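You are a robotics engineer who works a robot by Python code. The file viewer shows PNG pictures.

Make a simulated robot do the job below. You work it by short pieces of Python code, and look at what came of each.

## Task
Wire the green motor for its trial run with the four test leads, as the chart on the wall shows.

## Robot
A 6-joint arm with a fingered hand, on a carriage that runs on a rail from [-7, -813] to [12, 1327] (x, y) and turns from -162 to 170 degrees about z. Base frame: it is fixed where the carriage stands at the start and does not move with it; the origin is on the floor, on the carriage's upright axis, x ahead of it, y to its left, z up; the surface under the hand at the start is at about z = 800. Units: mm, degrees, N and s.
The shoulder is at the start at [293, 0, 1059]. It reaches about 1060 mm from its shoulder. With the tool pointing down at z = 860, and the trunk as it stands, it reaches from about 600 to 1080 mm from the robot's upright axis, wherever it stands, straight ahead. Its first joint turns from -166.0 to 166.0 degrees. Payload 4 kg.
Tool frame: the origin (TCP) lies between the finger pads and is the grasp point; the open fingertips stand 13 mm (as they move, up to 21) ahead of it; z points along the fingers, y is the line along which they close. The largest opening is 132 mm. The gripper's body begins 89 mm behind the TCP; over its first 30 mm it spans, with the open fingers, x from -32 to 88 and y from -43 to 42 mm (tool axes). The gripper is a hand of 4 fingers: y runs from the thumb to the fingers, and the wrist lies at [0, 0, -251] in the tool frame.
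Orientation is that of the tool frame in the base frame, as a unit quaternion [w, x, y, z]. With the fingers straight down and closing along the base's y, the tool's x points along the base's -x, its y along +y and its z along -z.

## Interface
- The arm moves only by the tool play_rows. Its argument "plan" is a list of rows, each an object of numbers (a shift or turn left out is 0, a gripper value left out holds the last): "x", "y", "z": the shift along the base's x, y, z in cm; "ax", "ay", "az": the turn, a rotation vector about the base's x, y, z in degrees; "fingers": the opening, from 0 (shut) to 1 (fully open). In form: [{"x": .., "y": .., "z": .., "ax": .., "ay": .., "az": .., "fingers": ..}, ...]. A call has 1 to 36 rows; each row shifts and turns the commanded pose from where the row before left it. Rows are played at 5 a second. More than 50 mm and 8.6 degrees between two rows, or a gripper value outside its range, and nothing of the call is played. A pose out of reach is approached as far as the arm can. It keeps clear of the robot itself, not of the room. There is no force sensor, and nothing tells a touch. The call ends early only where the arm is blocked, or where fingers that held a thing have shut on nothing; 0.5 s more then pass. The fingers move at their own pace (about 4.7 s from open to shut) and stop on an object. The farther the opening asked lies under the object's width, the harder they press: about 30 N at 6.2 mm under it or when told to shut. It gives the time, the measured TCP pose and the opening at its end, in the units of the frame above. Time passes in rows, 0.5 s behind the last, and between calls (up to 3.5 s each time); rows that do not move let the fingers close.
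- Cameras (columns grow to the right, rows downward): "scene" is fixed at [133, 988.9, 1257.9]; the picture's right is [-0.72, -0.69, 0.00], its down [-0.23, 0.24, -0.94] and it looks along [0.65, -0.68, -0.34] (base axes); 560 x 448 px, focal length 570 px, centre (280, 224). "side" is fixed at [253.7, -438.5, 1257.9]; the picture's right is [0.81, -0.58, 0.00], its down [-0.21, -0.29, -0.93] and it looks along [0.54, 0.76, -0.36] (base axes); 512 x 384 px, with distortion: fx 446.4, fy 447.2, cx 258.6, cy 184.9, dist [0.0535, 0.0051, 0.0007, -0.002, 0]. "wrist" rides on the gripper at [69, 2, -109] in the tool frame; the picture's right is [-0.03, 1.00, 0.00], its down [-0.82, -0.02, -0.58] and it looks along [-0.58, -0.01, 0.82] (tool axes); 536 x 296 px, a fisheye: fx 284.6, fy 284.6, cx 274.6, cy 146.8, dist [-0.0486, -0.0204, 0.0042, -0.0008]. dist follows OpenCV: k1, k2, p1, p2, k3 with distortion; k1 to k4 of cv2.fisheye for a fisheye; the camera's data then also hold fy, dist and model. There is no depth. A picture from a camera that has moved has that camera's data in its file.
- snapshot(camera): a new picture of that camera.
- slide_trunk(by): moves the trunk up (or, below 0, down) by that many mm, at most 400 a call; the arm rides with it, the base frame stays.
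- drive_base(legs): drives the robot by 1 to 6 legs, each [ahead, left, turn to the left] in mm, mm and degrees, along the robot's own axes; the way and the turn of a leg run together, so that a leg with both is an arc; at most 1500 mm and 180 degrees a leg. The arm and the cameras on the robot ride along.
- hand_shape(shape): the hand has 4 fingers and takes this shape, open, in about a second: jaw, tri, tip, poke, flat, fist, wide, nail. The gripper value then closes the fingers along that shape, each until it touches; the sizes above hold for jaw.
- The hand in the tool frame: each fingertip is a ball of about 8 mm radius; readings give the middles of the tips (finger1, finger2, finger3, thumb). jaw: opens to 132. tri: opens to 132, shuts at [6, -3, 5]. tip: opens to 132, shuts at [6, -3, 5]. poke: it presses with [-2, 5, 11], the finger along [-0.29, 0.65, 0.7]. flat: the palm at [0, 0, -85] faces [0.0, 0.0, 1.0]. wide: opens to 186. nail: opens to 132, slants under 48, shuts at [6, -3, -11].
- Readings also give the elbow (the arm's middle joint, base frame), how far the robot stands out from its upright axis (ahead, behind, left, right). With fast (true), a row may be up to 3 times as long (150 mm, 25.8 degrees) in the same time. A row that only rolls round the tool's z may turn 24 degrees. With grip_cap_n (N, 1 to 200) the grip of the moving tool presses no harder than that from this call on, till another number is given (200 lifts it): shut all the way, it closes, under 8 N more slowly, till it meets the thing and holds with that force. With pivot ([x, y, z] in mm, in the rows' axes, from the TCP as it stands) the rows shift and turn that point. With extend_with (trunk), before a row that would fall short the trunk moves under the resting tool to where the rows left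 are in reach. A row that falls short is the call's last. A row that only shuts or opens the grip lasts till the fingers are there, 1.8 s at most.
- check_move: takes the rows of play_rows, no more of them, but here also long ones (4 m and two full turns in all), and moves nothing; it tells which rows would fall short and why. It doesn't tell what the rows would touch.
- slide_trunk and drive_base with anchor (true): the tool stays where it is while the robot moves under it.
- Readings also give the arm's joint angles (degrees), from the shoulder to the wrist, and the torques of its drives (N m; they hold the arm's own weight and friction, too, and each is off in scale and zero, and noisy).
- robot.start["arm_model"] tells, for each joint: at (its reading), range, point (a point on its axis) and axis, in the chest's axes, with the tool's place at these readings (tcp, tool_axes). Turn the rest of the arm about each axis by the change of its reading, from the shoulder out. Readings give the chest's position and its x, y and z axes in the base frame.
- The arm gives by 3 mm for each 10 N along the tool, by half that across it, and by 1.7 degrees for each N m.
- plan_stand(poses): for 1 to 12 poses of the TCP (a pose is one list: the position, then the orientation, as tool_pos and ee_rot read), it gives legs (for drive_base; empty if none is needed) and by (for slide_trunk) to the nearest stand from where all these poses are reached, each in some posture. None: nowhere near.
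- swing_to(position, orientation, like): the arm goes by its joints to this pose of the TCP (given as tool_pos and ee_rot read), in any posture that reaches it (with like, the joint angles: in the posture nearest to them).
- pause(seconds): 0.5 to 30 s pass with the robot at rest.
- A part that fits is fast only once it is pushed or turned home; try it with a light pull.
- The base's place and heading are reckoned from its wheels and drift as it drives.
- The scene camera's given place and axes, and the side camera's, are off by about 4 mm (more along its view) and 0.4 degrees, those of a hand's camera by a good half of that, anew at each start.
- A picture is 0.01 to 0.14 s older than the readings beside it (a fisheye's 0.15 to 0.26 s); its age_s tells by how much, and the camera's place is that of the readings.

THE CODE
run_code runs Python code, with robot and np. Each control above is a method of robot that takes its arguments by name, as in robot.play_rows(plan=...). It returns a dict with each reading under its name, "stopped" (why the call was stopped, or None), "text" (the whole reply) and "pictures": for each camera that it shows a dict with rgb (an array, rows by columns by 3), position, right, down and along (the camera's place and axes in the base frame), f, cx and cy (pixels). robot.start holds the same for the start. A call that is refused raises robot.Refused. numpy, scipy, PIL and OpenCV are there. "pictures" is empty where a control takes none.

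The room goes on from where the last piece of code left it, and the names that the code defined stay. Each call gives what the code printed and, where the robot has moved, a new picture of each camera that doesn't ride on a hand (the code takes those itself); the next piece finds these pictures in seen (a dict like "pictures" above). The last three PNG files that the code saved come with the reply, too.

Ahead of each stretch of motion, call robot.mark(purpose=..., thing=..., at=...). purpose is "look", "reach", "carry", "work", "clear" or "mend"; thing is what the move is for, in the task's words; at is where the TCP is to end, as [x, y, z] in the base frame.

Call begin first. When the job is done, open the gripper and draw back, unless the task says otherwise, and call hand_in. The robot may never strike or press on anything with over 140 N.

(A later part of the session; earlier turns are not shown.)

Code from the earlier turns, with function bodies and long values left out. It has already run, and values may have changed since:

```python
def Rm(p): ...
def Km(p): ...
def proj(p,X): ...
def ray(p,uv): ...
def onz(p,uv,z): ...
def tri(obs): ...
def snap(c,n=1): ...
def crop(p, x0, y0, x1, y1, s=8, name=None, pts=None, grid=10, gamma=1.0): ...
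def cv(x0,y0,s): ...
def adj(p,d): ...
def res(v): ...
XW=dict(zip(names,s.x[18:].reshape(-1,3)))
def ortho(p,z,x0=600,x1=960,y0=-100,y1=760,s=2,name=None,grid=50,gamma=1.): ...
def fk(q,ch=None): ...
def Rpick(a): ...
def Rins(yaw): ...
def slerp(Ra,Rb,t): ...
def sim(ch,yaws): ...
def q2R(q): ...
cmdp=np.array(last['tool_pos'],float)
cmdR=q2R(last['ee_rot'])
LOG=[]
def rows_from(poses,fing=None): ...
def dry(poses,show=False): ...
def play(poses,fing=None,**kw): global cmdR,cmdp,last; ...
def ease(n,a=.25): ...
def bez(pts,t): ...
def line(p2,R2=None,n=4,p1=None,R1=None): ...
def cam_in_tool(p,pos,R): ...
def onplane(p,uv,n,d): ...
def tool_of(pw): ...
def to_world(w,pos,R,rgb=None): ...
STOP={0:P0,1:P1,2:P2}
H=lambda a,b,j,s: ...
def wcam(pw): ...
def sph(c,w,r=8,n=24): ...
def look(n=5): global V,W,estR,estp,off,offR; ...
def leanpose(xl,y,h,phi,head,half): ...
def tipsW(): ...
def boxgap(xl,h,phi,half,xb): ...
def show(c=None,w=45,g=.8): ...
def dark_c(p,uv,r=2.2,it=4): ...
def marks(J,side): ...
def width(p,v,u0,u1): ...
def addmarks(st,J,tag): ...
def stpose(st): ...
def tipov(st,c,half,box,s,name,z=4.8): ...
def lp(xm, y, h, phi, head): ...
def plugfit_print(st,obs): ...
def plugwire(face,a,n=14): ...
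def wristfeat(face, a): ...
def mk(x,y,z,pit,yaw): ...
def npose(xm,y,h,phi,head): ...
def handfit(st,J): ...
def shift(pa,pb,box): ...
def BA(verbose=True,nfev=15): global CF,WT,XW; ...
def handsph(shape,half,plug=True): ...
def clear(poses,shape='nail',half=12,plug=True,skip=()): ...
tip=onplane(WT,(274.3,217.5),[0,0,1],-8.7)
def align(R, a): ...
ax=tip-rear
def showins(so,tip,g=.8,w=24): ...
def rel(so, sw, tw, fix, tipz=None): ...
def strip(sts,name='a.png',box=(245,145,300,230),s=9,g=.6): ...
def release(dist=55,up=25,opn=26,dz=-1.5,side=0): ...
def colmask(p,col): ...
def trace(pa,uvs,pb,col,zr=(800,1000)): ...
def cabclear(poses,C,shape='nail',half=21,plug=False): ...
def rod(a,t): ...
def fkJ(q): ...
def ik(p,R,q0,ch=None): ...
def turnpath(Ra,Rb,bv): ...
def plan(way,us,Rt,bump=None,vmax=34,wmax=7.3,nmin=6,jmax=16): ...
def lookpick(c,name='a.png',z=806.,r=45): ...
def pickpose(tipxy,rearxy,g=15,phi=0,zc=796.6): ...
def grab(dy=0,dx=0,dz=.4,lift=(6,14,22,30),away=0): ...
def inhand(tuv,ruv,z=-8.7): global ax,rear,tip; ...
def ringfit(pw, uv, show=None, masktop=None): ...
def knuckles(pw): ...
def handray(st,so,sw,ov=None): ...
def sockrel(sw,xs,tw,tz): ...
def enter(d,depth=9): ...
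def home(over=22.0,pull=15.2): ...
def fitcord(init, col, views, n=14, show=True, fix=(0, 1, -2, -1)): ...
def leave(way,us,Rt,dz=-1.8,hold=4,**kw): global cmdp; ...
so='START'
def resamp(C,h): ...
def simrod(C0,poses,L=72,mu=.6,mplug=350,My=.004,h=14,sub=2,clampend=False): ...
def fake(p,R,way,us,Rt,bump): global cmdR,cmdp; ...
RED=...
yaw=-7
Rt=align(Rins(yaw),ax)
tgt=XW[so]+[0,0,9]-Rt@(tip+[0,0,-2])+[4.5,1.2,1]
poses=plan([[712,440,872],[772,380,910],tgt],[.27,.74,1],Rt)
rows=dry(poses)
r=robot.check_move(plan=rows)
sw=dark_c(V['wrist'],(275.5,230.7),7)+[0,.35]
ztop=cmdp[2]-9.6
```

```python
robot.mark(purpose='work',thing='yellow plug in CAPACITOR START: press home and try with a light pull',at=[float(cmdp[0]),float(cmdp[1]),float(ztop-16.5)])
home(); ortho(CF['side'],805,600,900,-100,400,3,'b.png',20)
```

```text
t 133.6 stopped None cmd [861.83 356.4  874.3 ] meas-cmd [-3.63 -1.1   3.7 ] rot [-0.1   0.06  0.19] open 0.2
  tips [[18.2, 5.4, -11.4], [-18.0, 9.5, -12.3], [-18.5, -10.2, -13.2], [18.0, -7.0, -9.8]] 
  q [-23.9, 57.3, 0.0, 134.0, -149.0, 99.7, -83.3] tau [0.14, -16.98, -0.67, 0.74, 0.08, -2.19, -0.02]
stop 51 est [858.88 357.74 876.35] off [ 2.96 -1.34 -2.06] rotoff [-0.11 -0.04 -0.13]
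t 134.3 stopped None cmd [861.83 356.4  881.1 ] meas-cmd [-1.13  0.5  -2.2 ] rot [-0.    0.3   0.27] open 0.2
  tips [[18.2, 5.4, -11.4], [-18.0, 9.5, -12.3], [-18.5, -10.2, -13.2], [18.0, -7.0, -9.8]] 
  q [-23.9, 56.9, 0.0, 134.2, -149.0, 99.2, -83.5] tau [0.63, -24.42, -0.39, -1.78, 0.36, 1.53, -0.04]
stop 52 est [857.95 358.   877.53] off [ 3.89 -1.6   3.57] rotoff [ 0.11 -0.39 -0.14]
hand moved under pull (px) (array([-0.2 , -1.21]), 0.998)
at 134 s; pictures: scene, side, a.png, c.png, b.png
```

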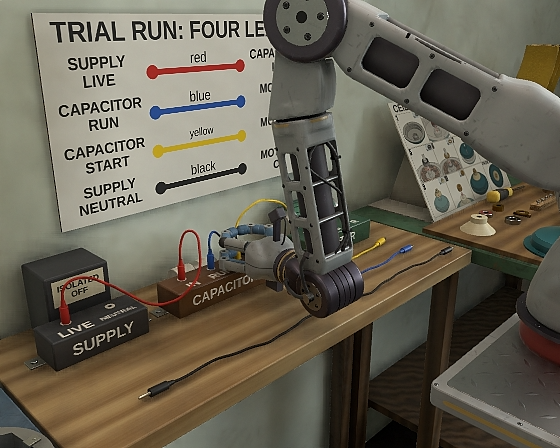

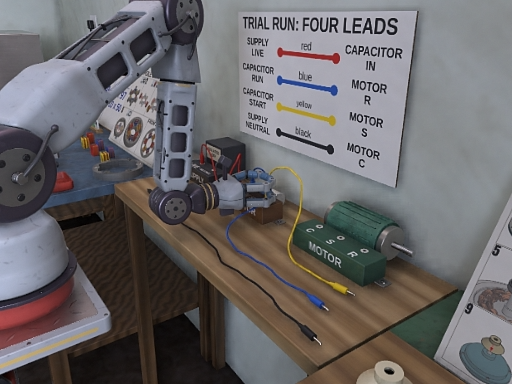

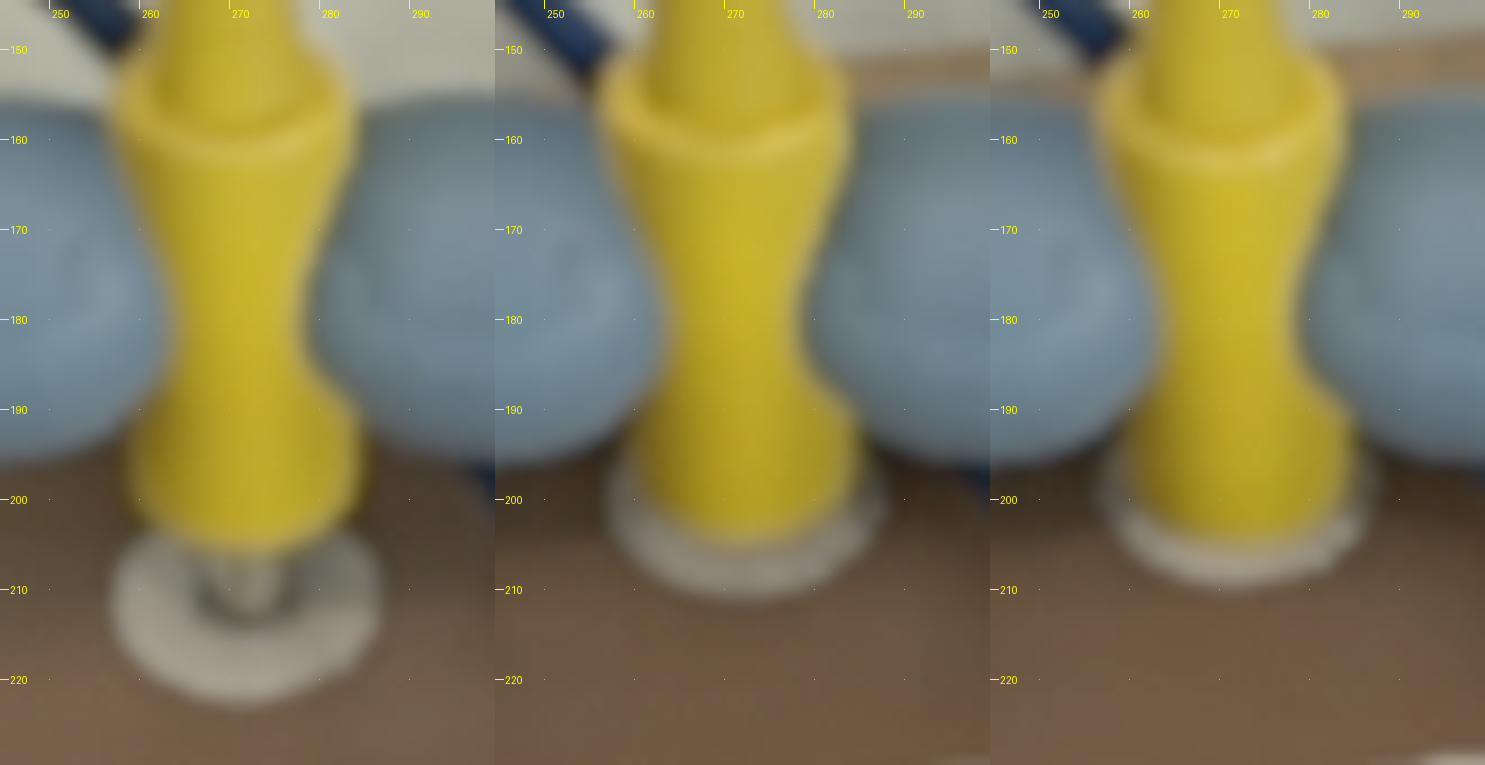

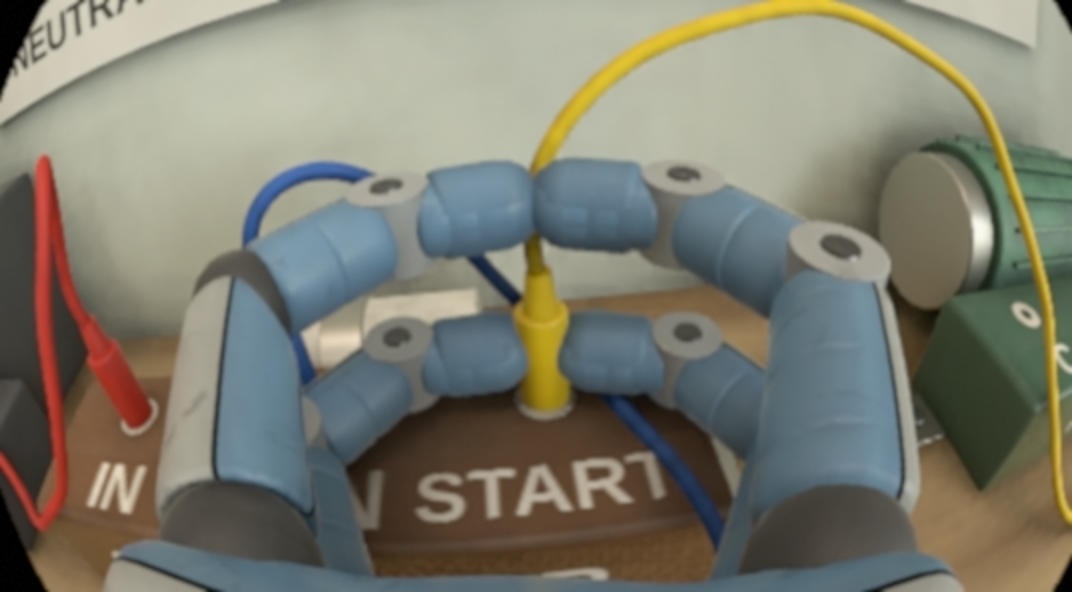

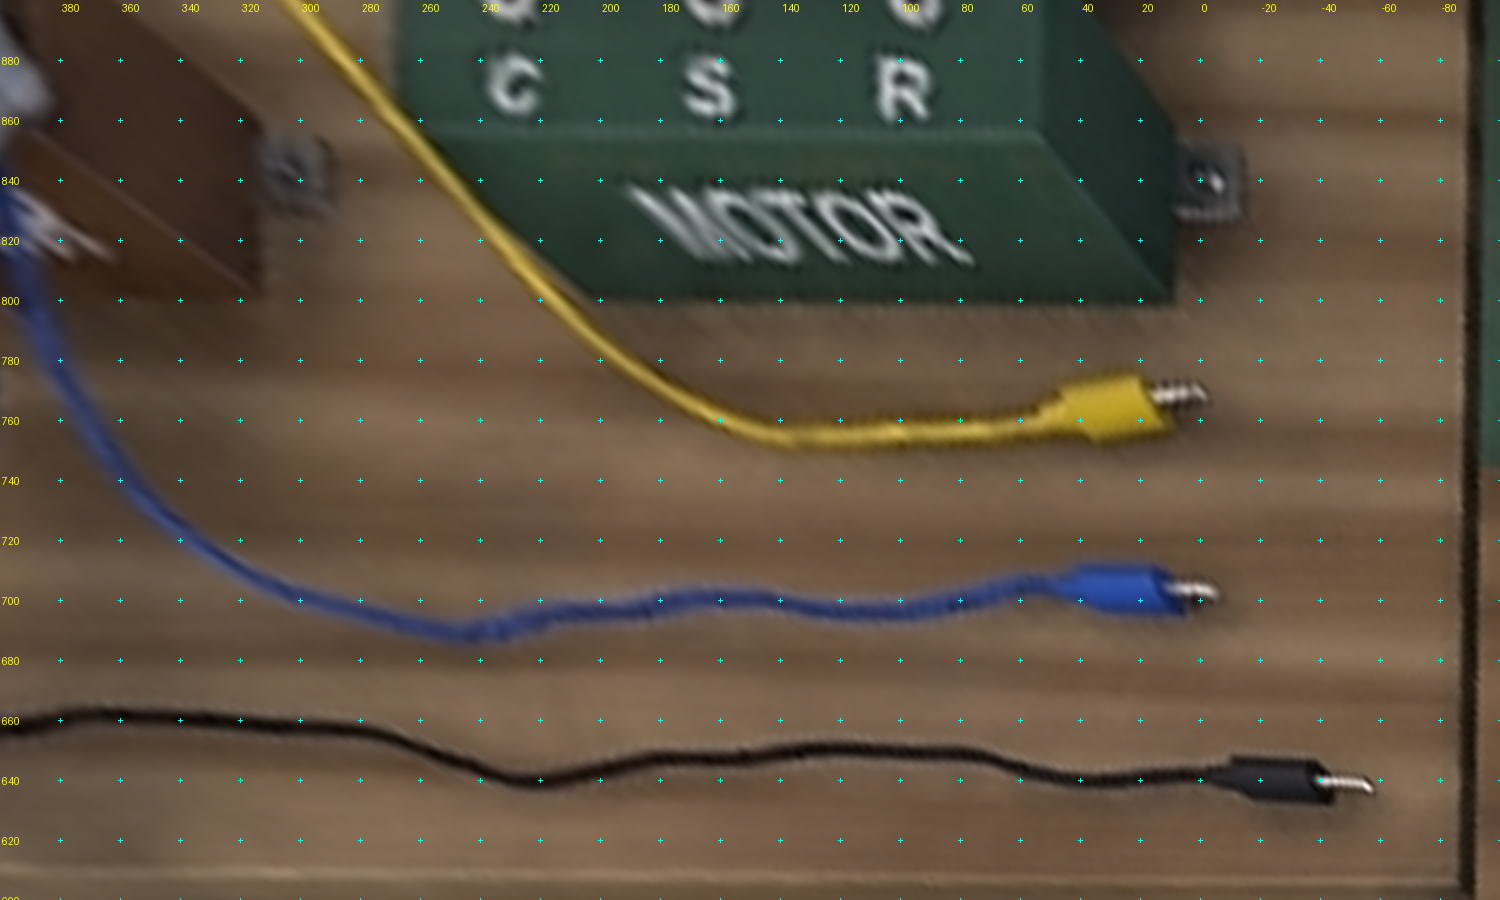

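```python
play([(cmdp+[0,0,1.3],cmdR)]*3); look(8); strip([36,45,52,53],box=(245,150,300,220),s=7)
print(shift(STOP[52]['wrist'],V['wrist'],(240,215,305,255)))
print([(i,np.round(l['cmdp'][2],1),l['joint torques'][1],l['joint torques'][3],l['joint torques'][5]) for i,l in enumerate(LOG) if l['cmdp'][0]>840])
```

```text
t 135.0 stopped None cmd [861.83 356.4  882.4 ] meas-cmd [-1.13  0.5  -3.2 ] rot [-0.01  0.22  0.27] open 0.2
  tips [[18.2, 5.4, -11.4], [-18.0, 9.5, -12.3], [-18.5, -10.2, -13.2], [18.0, -7.0, -9.8]] 
  q [-23.9, 56.9, 0.0, 134.2, -149.0, 99.3, -83.5] tau [0.59, -26.23, -0.23, -2.37, 0.46, 2.37, -0.11]
stop 53 est [858.02 357.95 877.74] off [ 3.82 -1.55  4.66] rotoff [ 0.14 -0.33 -0.13]
(array([-0.01,  0.67]), 0.994)
[(15, np.float64(910.1), -23.98, -1.92, 1.16), (16, np.float64(899.6), -24.7, -1.63, 1.16), (17, np.float64(889.6), -23.66, -1.39, 0.48), (18, np.float64(882.6), -20.74, 0.65, -0.58), (19, np.float64(875.6), -18.14, 1.11, -1.72), (20, np.float64(874.1), -16.31, 2.17, -2.48), (21, np.float64(878.6), -20.88, -0.79, 0.08), (22, np.float64(881.7), -27.4, -2.47, 2.59), (27, np.float64(907.7), -28.95, -4.25, 1.14), (28, np.float64(897.7), -28.27, -5.18, 1.25), (29, np.float64(886.0), -26.47, -4.19, 0.51), (30, np.float64(873.0), -21.28, -1.31, -1.61), (31, np.float64(879.8), -31.9, -6.48, 2.72), (36, np.float64(910.6), -23.37, -1.24, 1.08), (37, np.float64(900.5), -23.9, -0.73, 1.05), (38, np.float64(888.5), -21.86, -0.5, 0.43), (39, np.float64(874.9), -17.64, 0.53, -1.93), (40, np.float64(881.7), -25.89, -1.71, 2.05), (45, np.float64(905.9), -22.76, -1.11, 1.19), (46, np.float64(887.3), -21.68, 0.01, 0.2), (47, np.float64(874.3), -16.98, 0.74, -2.19), (48, np.float64(881.1), -24.42, -1.78, 1.53), (49, np.float64(882.4), -26.23, -2.37, 2.37)]
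at 135 s; pictures: scene, side, a.png
```

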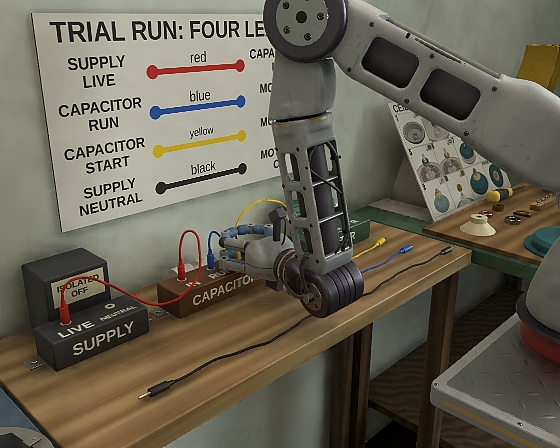

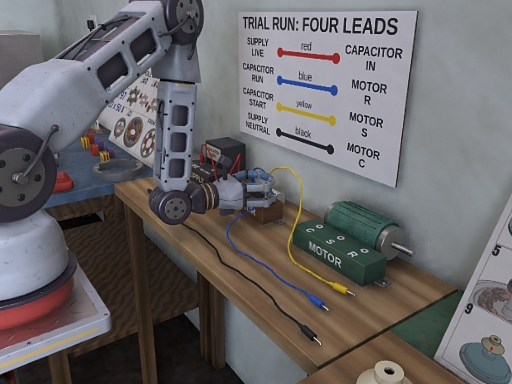

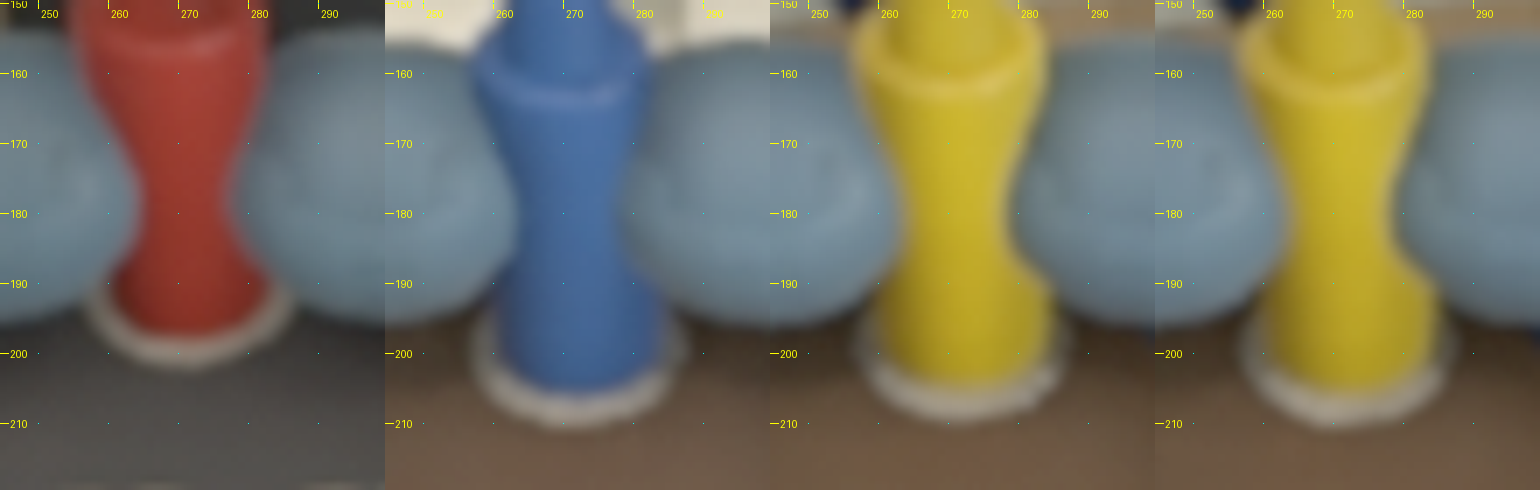

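```python
def home(over=22.8,pull=14.3):
    b=cmdp.copy(); at=lambda z:(np.r_[b[:2],z],cmdR); n0=len(STOP)
    play([at(z) for z in list(np.linspace(b[2],ztop-over,6)[1:])+[ztop-over]*2]); look(6)
    play([at(ztop-pull-3),at(ztop-pull),at(ztop-pull)]); look(6); strip([n0-1,n0,n0+1])
    print('hand moved under pull (px)',shift(STOP[n0]['wrist'],V['wrist'],(240,215,305,255)))
    crop(V['wrist'],0,0,536,296,2,'c.png',grid=0,gamma=.8)
e=np.array([815,364,888.]); hov=np.array([673,629,826.])
p1=leave([e],[1],cmdR,dz=-2.8,bump=0,nmin=5)
p2=fake(e,cmdR,[[745,440,905],[680,605,868],hov],[.33,.9,1],Rpick(87),-.4)[1:]
rows=dry(p1+p2,True); clear(p1+p2,half=20,plug=False); cabclear(p1+p2,RED,half=20); print(robot.check_move(plan=rows)['text'])
```

```text
rows 29 maxstep mm 21.2 deg 6.8 jstep [ 4.  4.  3. 10.  8.  7.] margin [109.  61.   5.  15.  12.  40.] end [ -45.   38.  108.    0.   34. -132.]
[862. 356. 880.] [ 0.99 -0.12  0.  ] [ 0.    0.02 -1.  ] [ -24.   57.  134. -149.   99.  -84.]
[862. 356. 880.] [ 0.99 -0.12  0.  ] [ 0.    0.02 -1.  ] [ -24.   57.  134. -149.   99.  -84.]
[862. 356. 880.] [ 0.99 -0.12  0.  ] [ 0.    0.02 -1.  ] [ -24.   57.  134. -149.   99.  -84.]
[862. 356. 880.] [ 0.99 -0.12  0.  ] [ 0.    0.02 -1.  ] [ -24.   57.  134. -149.   99.  -84.]
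[857. 357. 880.] [ 0.99 -0.12  0.  ] [ 0.    0.02 -1.  ] [ -24.   57.  134. -148.  100.  -83.]
[846. 359. 882.] [ 0.99 -0.12  0.  ] [ 0.    0.02 -1.  ] [ -25.   57.  136. -147.  101.  -82.]
[831. 361. 885.] [ 0.99 -0.12  0.  ] [ 0.    0.02 -1.  ] [ -27.   56.  138. -145.  102.  -81.]
[819. 363. 887.] [ 0.99 -0.12  0.  ] [ 0.    0.02 -1.  ] [ -28.   56.  139. -144.  103.  -80.]
[815. 364. 888.] [ 0.99 -0.12  0.  ] [ 0.    0.02 -1.  ] [ -29.   56.  140. -143.  103.  -79.]
[811. 367. 890.] [ 0.99 -0.14 -0.02] [-0.02  0.04 -1.  ] [ -30.   55.  140. -142.  101.  -79.]
[801. 375. 894.] [ 0.98 -0.17 -0.08] [-0.06  0.09 -0.99] [ -33.   52.  142. -137.   95.  -76.]
[788. 387. 898.] [ 0.96 -0.21 -0.16] [-0.12  0.17 -0.98] [ -38.   48.  142. -131.   87.  -74.]
[774. 401. 902.] [ 0.94 -0.26 -0.23] [-0.16  0.26 -0.95] [ -42.   44.  142. -124.   80.  -74.]
[762. 416. 904.] [ 0.91 -0.29 -0.3 ] [-0.2   0.35 -0.92] [ -45.   40.  141. -117.   73.  -74.]
[750. 432. 905.] [ 0.87 -0.32 -0.38] [-0.22  0.44 -0.87] [ -48.   37.  139. -110.   67.  -74.]
[739. 450. 905.] [ 0.83 -0.34 -0.44] [-0.23  0.52 -0.82] [ -51.   35.  136. -103.   61.  -76.]
[730. 469. 903.] [ 0.79 -0.35 -0.51] [-0.23  0.61 -0.76] [-52.  34. 134. -96.  57. -77.]
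[722. 488. 901.] [ 0.74 -0.35 -0.58] [-0.22  0.68 -0.7 ] [-54.  32. 131. -89.  53. -79.]
[714. 507. 897.] [ 0.69 -0.34 -0.64] [-0.21  0.75 -0.62] [-54.  32. 128. -82.  50. -81.]
[707. 526. 894.] [ 0.63 -0.32 -0.71] [-0.2   0.81 -0.55] [-55.  31. 125. -75.  46. -84.]
[701. 543. 890.] [ 0.56 -0.3  -0.77] [-0.18  0.87 -0.47] [-54.  31. 123. -67.  43. -88.]
[695. 559. 886.] [ 0.49 -0.27 -0.83] [-0.16  0.91 -0.39] [-54.  31. 120. -58.  41. -92.]
[690. 574. 882.] [ 0.41 -0.23 -0.88] [-0.14  0.94 -0.31] [-53.  31. 118. -49.  38. -98.]
[685. 588. 877.] [ 0.33 -0.19 -0.92] [-0.1   0.97 -0.23] [ -52.   31.  115.  -39.   36. -104.]
[681. 601. 871.] [ 0.25 -0.14 -0.96] [-0.07  0.98 -0.16] [ -50.   32.  113.  -29.   35. -111.]
[678. 612. 862.] [ 0.16 -0.09 -0.98] [-0.03  0.99 -0.1 ] [ -48.   33.  111.  -19.   35. -119.]
[675. 622. 849.] [ 0.08 -0.04 -1.  ] [ 0.01  1.   -0.04] [ -47.   35.  109.   -9.   35. -126.]
[673. 628. 834.] [ 0.02 -0.01 -1.  ] [ 0.04  1.   -0.01] [ -46.   37.  108.   -2.   34. -130.]
[673. 629. 826.] [ 0.  0. -1.] [0.05 1.   0.  ] [ -45.   38.  108.    0.   34. -132.]
clear 9.4cap39 9.4cap39 9.4cap39 9.4cap39 10.2cap39 12.2cap40 14.9cap39 18.1cap34 19.3cap56 21.9cap34 30.1cap51 42.2cap51 54.3cap51 65.5cap51 73.7tab39 73.6tab39 72.6tab39 71.3tab39 70.0tab39 68.8tab39 68.0tab39 67.5tab39 67.2tab39 66.7tab39 65.2tab34 59.5tab34 49.1tab34 35.8tab34 28.5tab0
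cord [53, 53, 53, 53, 52, 49, 48, 50, 51, 50, 48, 44, 40, 39, 43, 52, 59, 67, 75, 83, 91, 98, 101, 101, 101, 100, 95, 90, 87]
every row is in reach
fingertips at the last pose, as now bent (base frame): [[664.0, 611.0, 836.0], [662.0, 647.0, 837.0], [683.0, 646.0, 837.0], [677.0, 610.0, 835.0]]
at 135 s; pictures: scene, side
```

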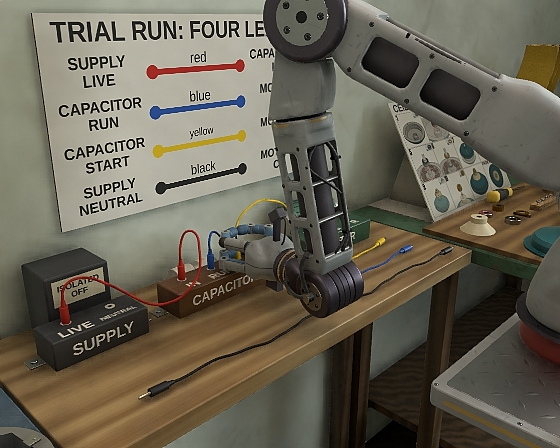

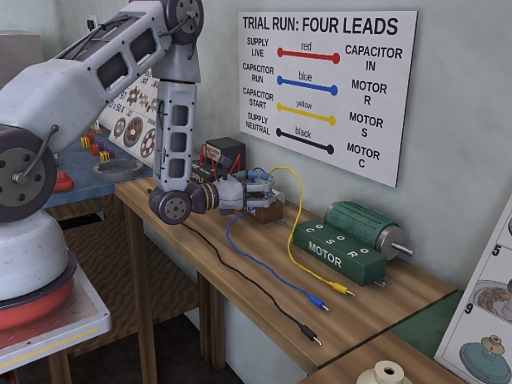

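```python
robot.mark(purpose='clear',thing='yellow plug in CAPACITOR START',at=e.tolist())
play(p1,22/132); look(3); crop(V['wrist'],0,0,536,296,2,'b.png',grid=0,gamma=.8)
robot.mark(purpose='reach',thing='left plug of the black test lead',at=[673.,629.,797.])
play(p2+[p2[-1]]*2,grip_cap_n=5); look(6); lookpick([673,645]); crop(V['side'],170,120,380,330,5,'c.png',gamma=.8)
```

```text
t 137.3 stopped None cmd [815. 364. 888.] meas-cmd [-0.2 -1.4 -2. ] rot [-0.01  0.14  0.11] open 22.2
  tips [[18.3, 19.6, -11.8], [-19.0, 19.2, -10.3], [-17.7, -19.5, -10.4], [17.9, -19.0, -11.2]] 
  q [-28.5, 56.7, 0.0, 140.1, -143.7, 103.6, -79.3] tau [0.03, -22.28, -0.31, 0.29, 0.37, 1.14, 0.04]
stop 54 est [814.46 364.67 885.84] off [ 0.54 -0.67  2.16] rotoff [ 0.02 -0.06 -0.18]
t 141.7 stopped None cmd [673. 629. 826.] meas-cmd [-2.9 -0.3 -0.1] rot [-0.16  0.   -0.24] open 22.1
  tips [[18.3, 19.6, -11.8], [-19.0, 19.2, -10.3], [-17.7, -19.5, -10.4], [17.9, -19.0, -11.2]] 
  q [-45.6, 38.2, 0.0, 108.1, -0.2, 33.8, -131.1] tau [-0.2, -24.33, -0.83, -6.16, 0.16, 0.04, -0.09]
stop 55 est [670.69 629.99 823.98] off [ 2.31 -0.99  2.02] rotoff [0.19 0.03 0.39]
ortho: x= 718 -Y/10, y= 705 -X/10
at 142 s; pictures: scene, side, b.png, a.png, c.png
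```

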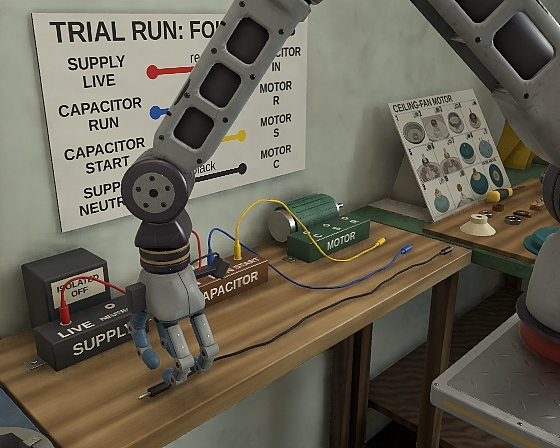

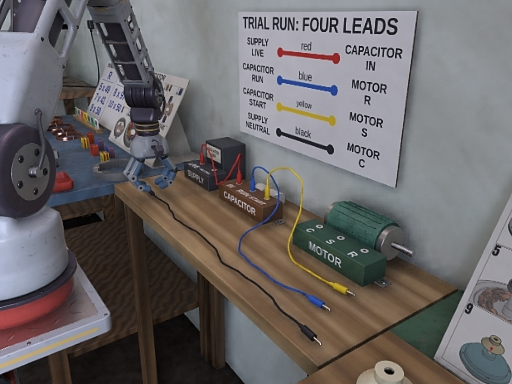

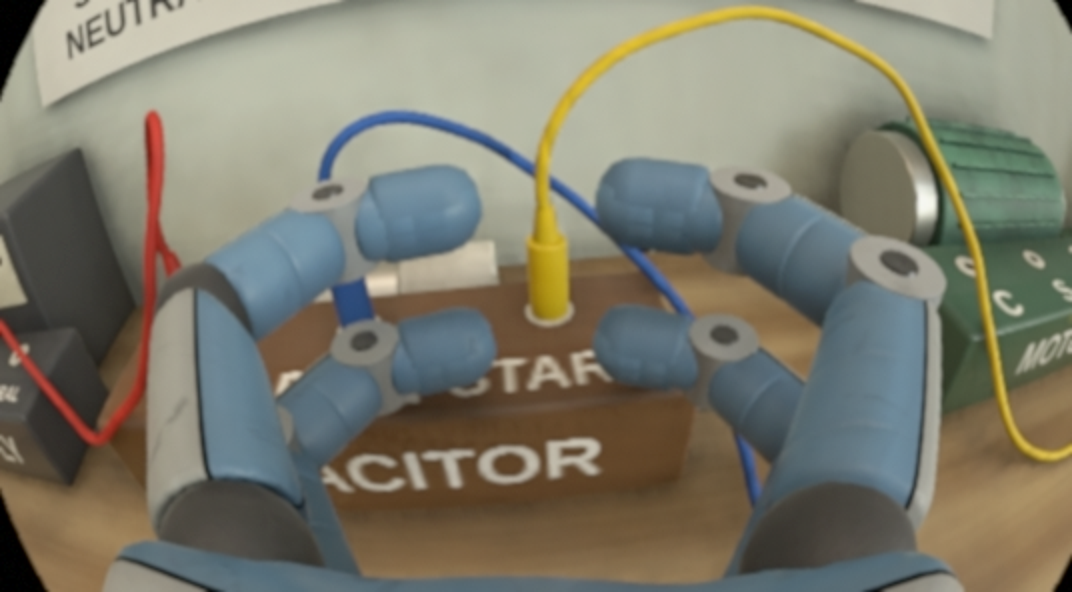

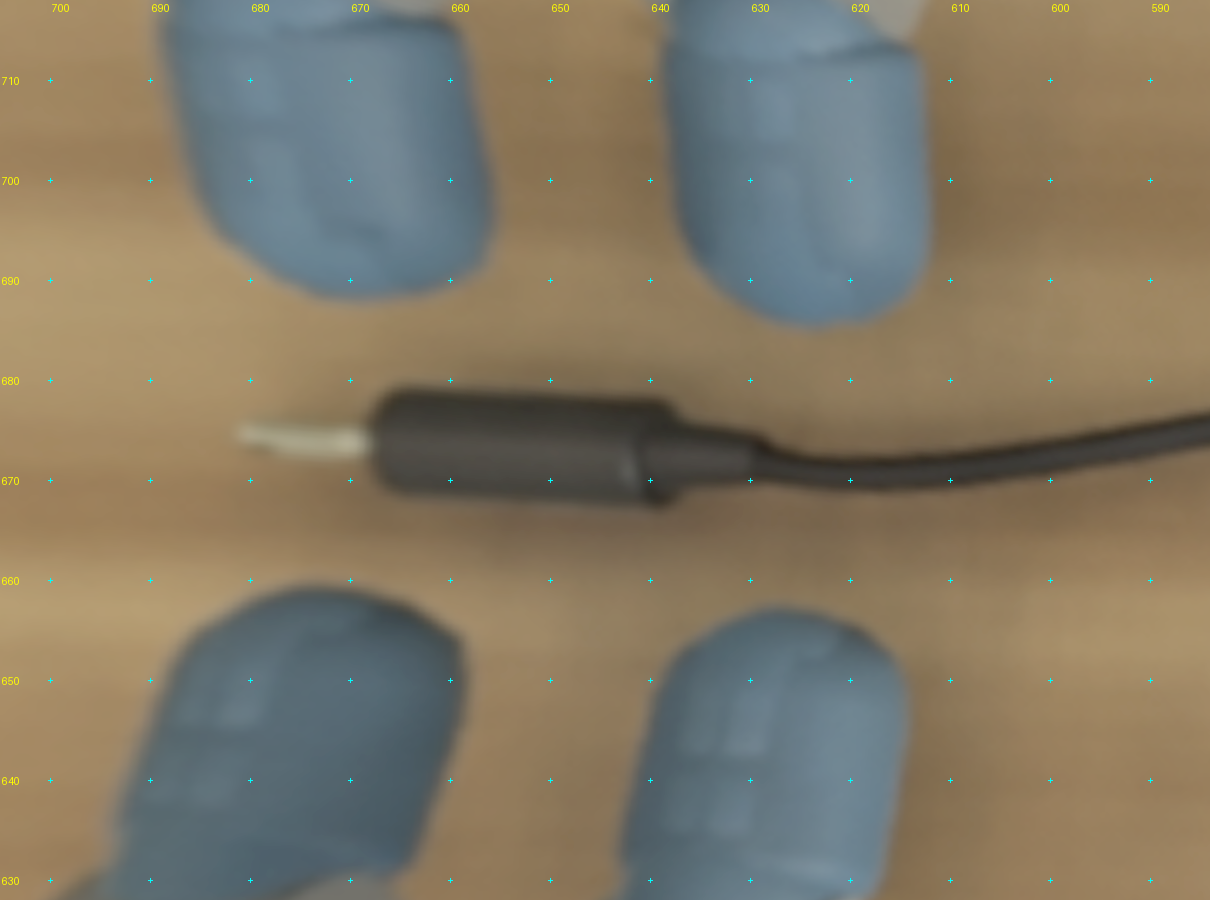

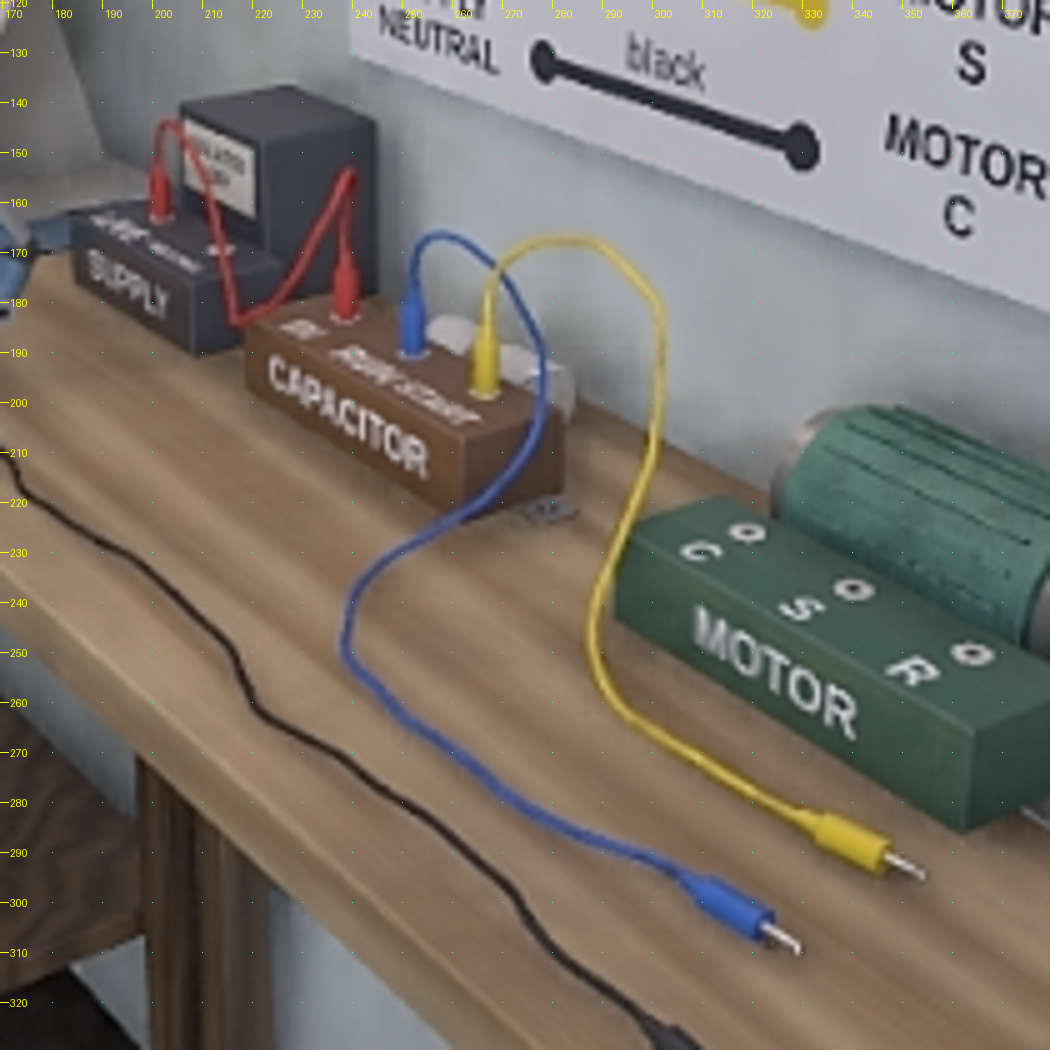

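```python
p,R=pickpose((674.7,680.5),(672.7,639.3),15); p=p+[-.5,0,0]
poses=plan([p+[0,0,16],p],[1,1],R,0,vmax=9); dry(poses)
robot.mark(purpose='reach',thing='left plug of the black test lead',at=p.tolist())
play(poses+[poses[-1]]*2); look(6); crop(V['wrist'],170,40,370,230,6,'a.png',gamma=.7)
```

```text
len 41.24851512478969 head 87.22083313592793 tcp [672.34 631.78 796.6 ]
rows 6 maxstep mm 7.4 deg 0.3 jstep [0. 1. 0. 0. 1. 1.] margin [118.  77.  39. 164.  81.  39.] end [ -45.   41.  107.    0.   31. -133.]
t 143.8 stopped None cmd [674.15 630.8  796.6 ] meas-cmd [-0.85 -0.7  -0.1 ] rot [-0.35 -0.03 -0.36] open 22.7
  tips [[18.3, 19.6, -11.8], [-18.1, 19.3, -11.2], [-17.7, -19.5, -10.4], [18.4, -18.5, -11.0]] 
  q [-45.5, 41.5, 0.0, 107.6, -0.1, 31.0, -131.8] tau [-0.18, -22.05, -1.17, -5.66, 0.0, -0.18, -0.1]
stop 56 est [673.79 631.28 796.31] off [ 0.35 -0.49  0.29] rotoff [0.35 0.06 0.51]
at 144 s; pictures: scene, side, a.png
```

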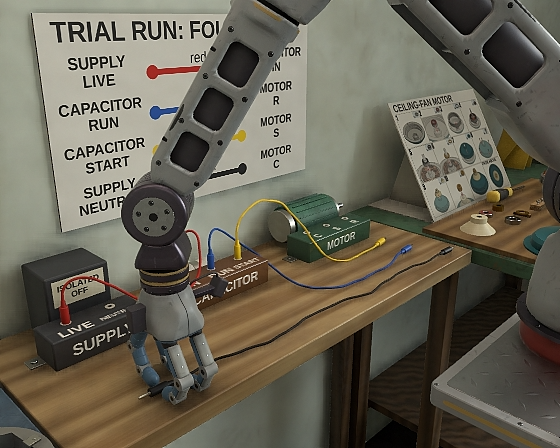

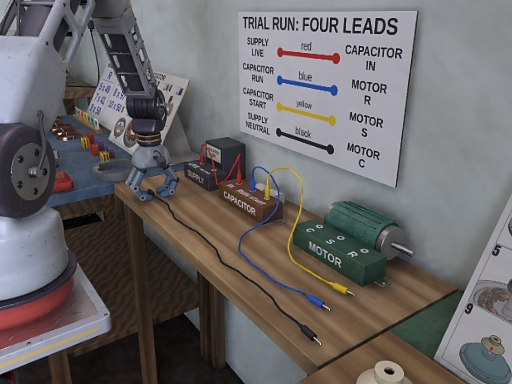

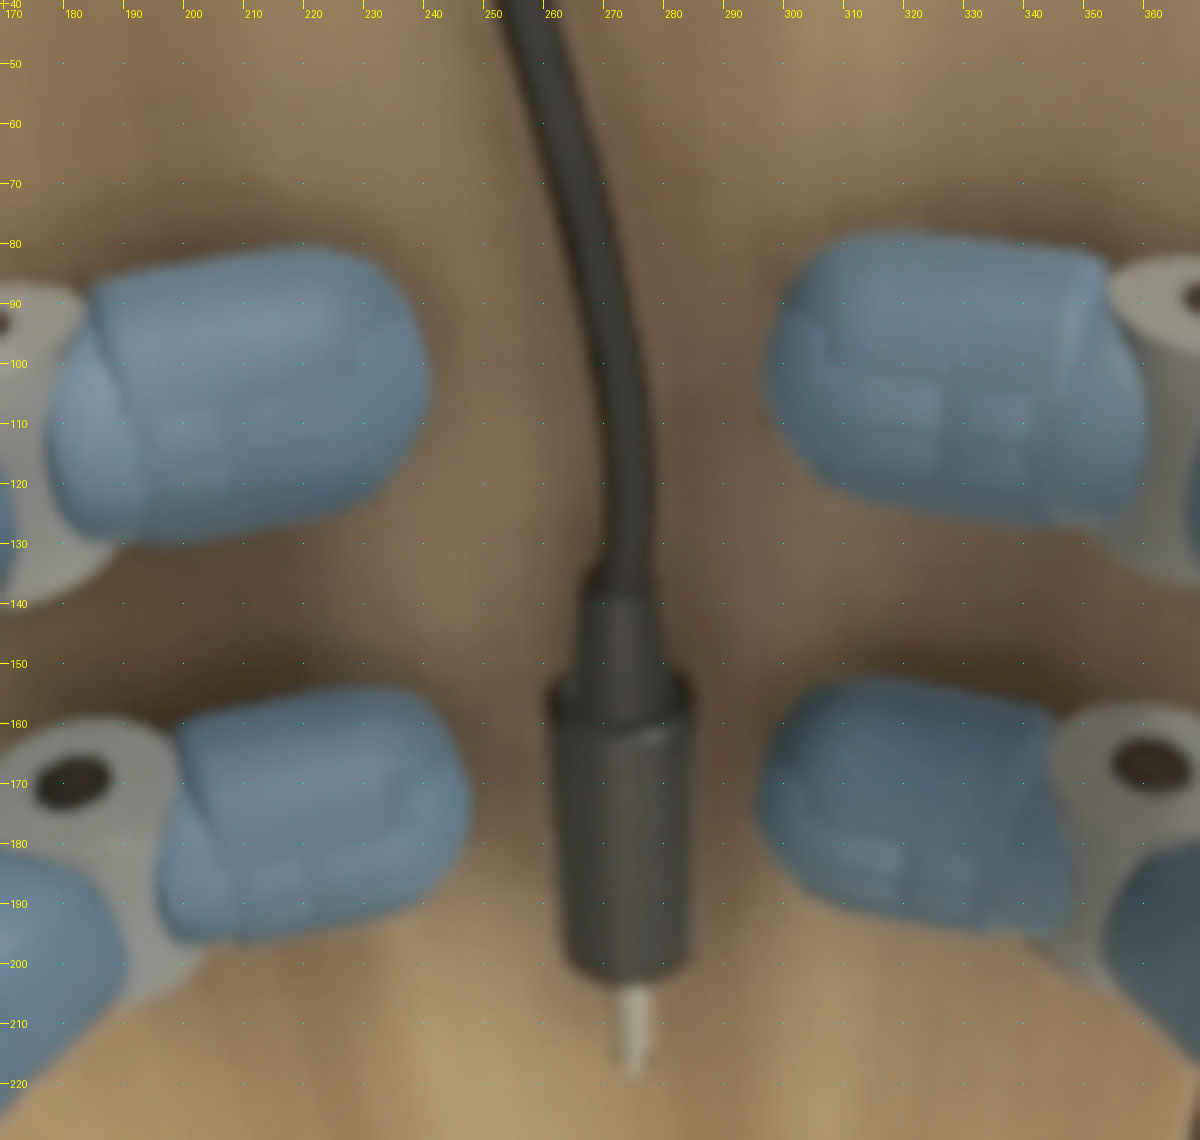

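```python
so='NEUTRAL'
robot.mark(purpose='carry',thing='left plug of the black test lead, to SUPPLY NEUTRAL',at=[float(v) for v in XW[so]+[11,0,61]])
poses=grab(0.8,0); play(poses+[poses[-1]],0.0,grip_cap_n=5); look(6); crop(V['wrist'],170,40,370,230,6,'a.png',gamma=.7)
ps=dict(CF['side'],rgb=V['side']['rgb']); pc=dict(CF['scene'],rgb=STOP[53]['scene']['rgb'])
crop(pc,50,215,220,335,7,'b.png',gamma=.8,pts=proj(pc,RED)); crop(ps,180,125,260,200,10,'c.png',gamma=.8,pts=proj(ps,RED))
```

```text
t 147.8 stopped None cmd [673.35 630.83 827.  ] meas-cmd [-2.75 -0.63 -1.  ] rot [-0.35 -0.19 -0.44] open 3.1
  tips [[18.0, 6.6, -11.2], [-18.0, 12.0, -11.9], [-17.9, -12.3, -11.1], [18.5, -9.0, -10.7]] 
  q [-45.8, 38.1, 0.0, 108.0, -0.2, 33.9, -131.4] tau [-0.28, -23.2, -0.52, -6.7, 0.08, 0.07, -0.1]
stop 57 est [670.19 632.27 826.62] off [ 3.16 -1.44  0.38] rotoff [0.25 0.01 0.5 ]
at 148 s; pictures: scene, side, a.png, b.png, c.png
```

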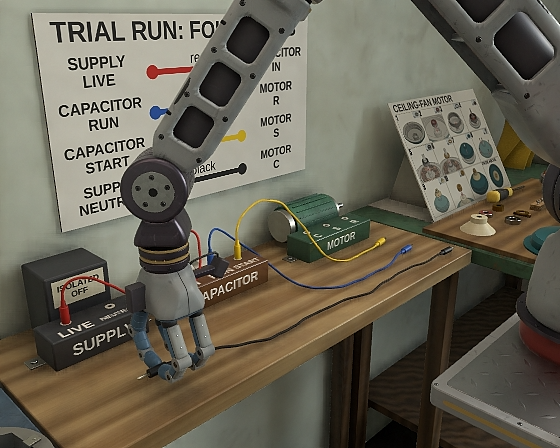

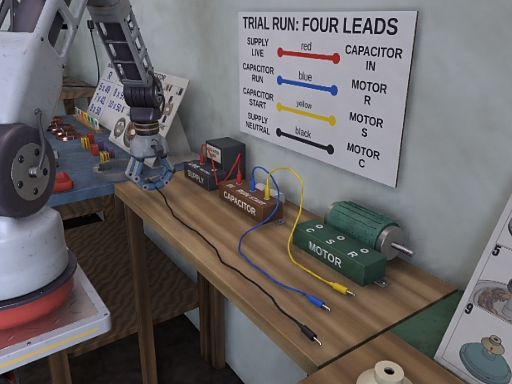

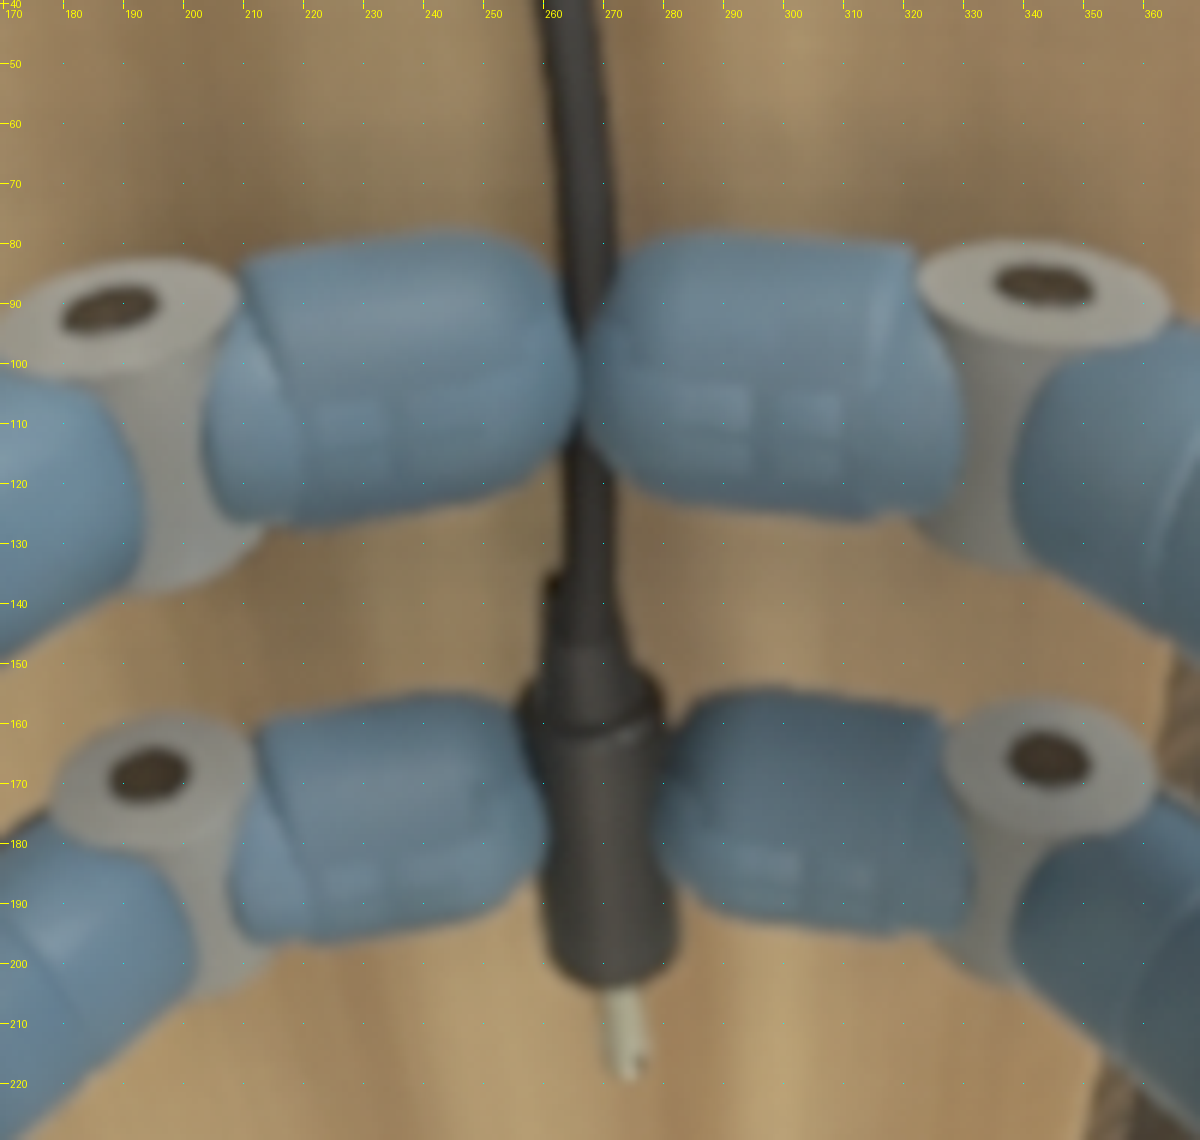

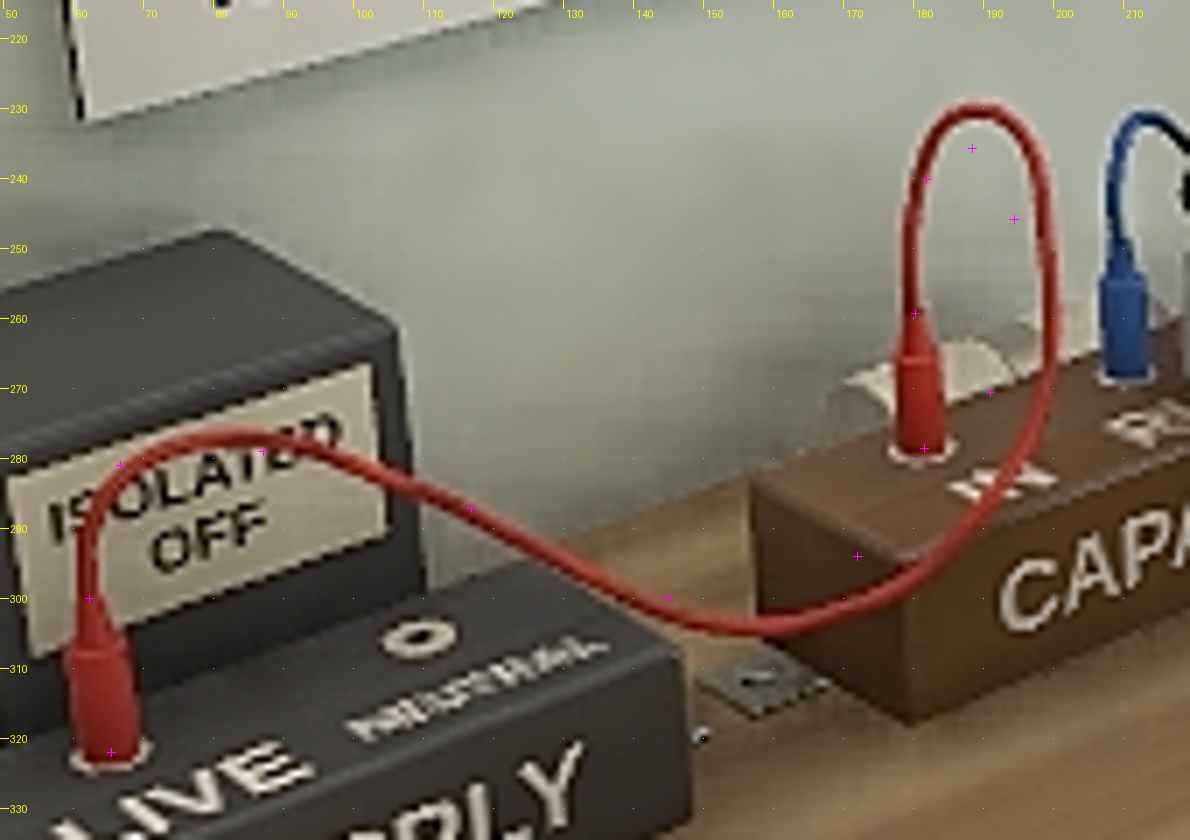

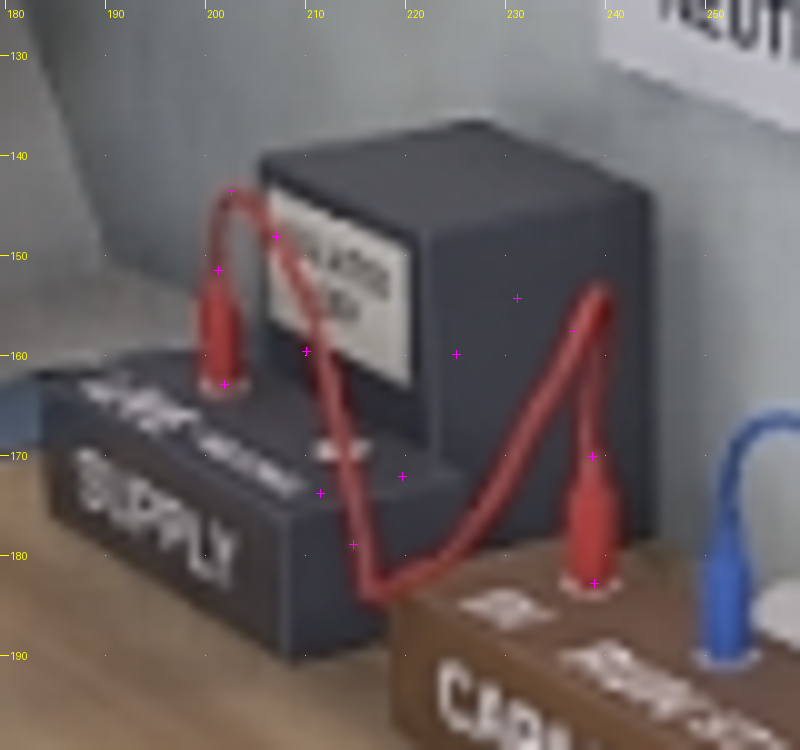

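```python
inhand((274.3,218.6),(267.8,157))
yaw=6
Rt=align(Rins(yaw),ax); tgt=XW[so]+[0,0,9]-Rt@(tip+[0,0,-2])+[3.6,1.5,1.3]
poses=plan([[712,628,878],[790,616,905],tgt],[.45,.9,1],Rt); rows=dry(poses); clear(poses); cabclear(poses,RED,half=11,plug=True)
r=robot.check_move(plan=rows); print(r['text'])
if 'every row' in r['text']:
    robot.mark(purpose='carry',thing='left plug of the black test lead, to SUPPLY NEUTRAL',at=tgt.tolist())
    play(poses+[poses[-1]]*2,0.0,grip_cap_n=20); look(8); showins(so,tip,g=.6); crop(V['wrist'],0,0,536,296,2,'c.png',grid=0,gamma=.8)
```

```text
tip [-51.94   0.81  -8.7 ] rear [-9.58 -1.18 -8.7 ]
bump -0.3
rows 21 maxstep mm 26.8 deg 7.1 jstep [ 3.  3.  2. 12.  5.  9.] margin [103.  64.  23.  25.  31.  41.] end [ -47.   54.  117. -139.   83.  -93.]
clear 30.7tab34 33.7tab34 37.4tab34 40.7tab39 42.5tab39 44.5tab39 46.5tab39 48.8tab39 51.2tab39 53.6tab39 55.7tab76 55.9tab76 56.0tab76 56.3tab76 56.6tab76 57.0tab76 44.9sup76 22.1sup76 14.6sup76 14.6sup76 9.0tow34
cord [92, 95, 100, 105, 110, 111, 111, 111, 110, 109, 107, 102, 96, 90, 82, 72, 56, 32, 6, -8, -4]
every row is in reach
fingertips at the last pose, as now bent (base frame): [[852.0, 604.0, 924.0], [851.0, 602.0, 888.0], [850.0, 625.0, 889.0], [850.0, 620.0, 926.0]]
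t 152.5 stopped None cmd [863.6  613.69 907.1 ] meas-cmd [-1.9  -0.89  0.3 ] rot [0.22 0.2  0.  ] open 0.0
  tips [[17.6, 4.9, -10.9], [-17.2, 9.7, -12.5], [-17.7, -11.1, -12.4], [17.7, -8.0, -8.9]] 
  q [-47.1, 54.3, 0.0, 117.0, -138.7, 83.3, -92.8] tau [0.07, -26.48, -0.31, -3.82, -0.16, 1.13, -0.09]
stop 58 est [861.49 615.88 907.6 ] off [ 2.12 -2.19 -0.5 ] rotoff [-0.3  -0.25 -0.07]
scene origin 84 272
side origin 189 140
tip-socket by readings [ 3.24  4.16 10.84]
at 153 s; pictures: scene, side, a.png, b.png, c.png
```

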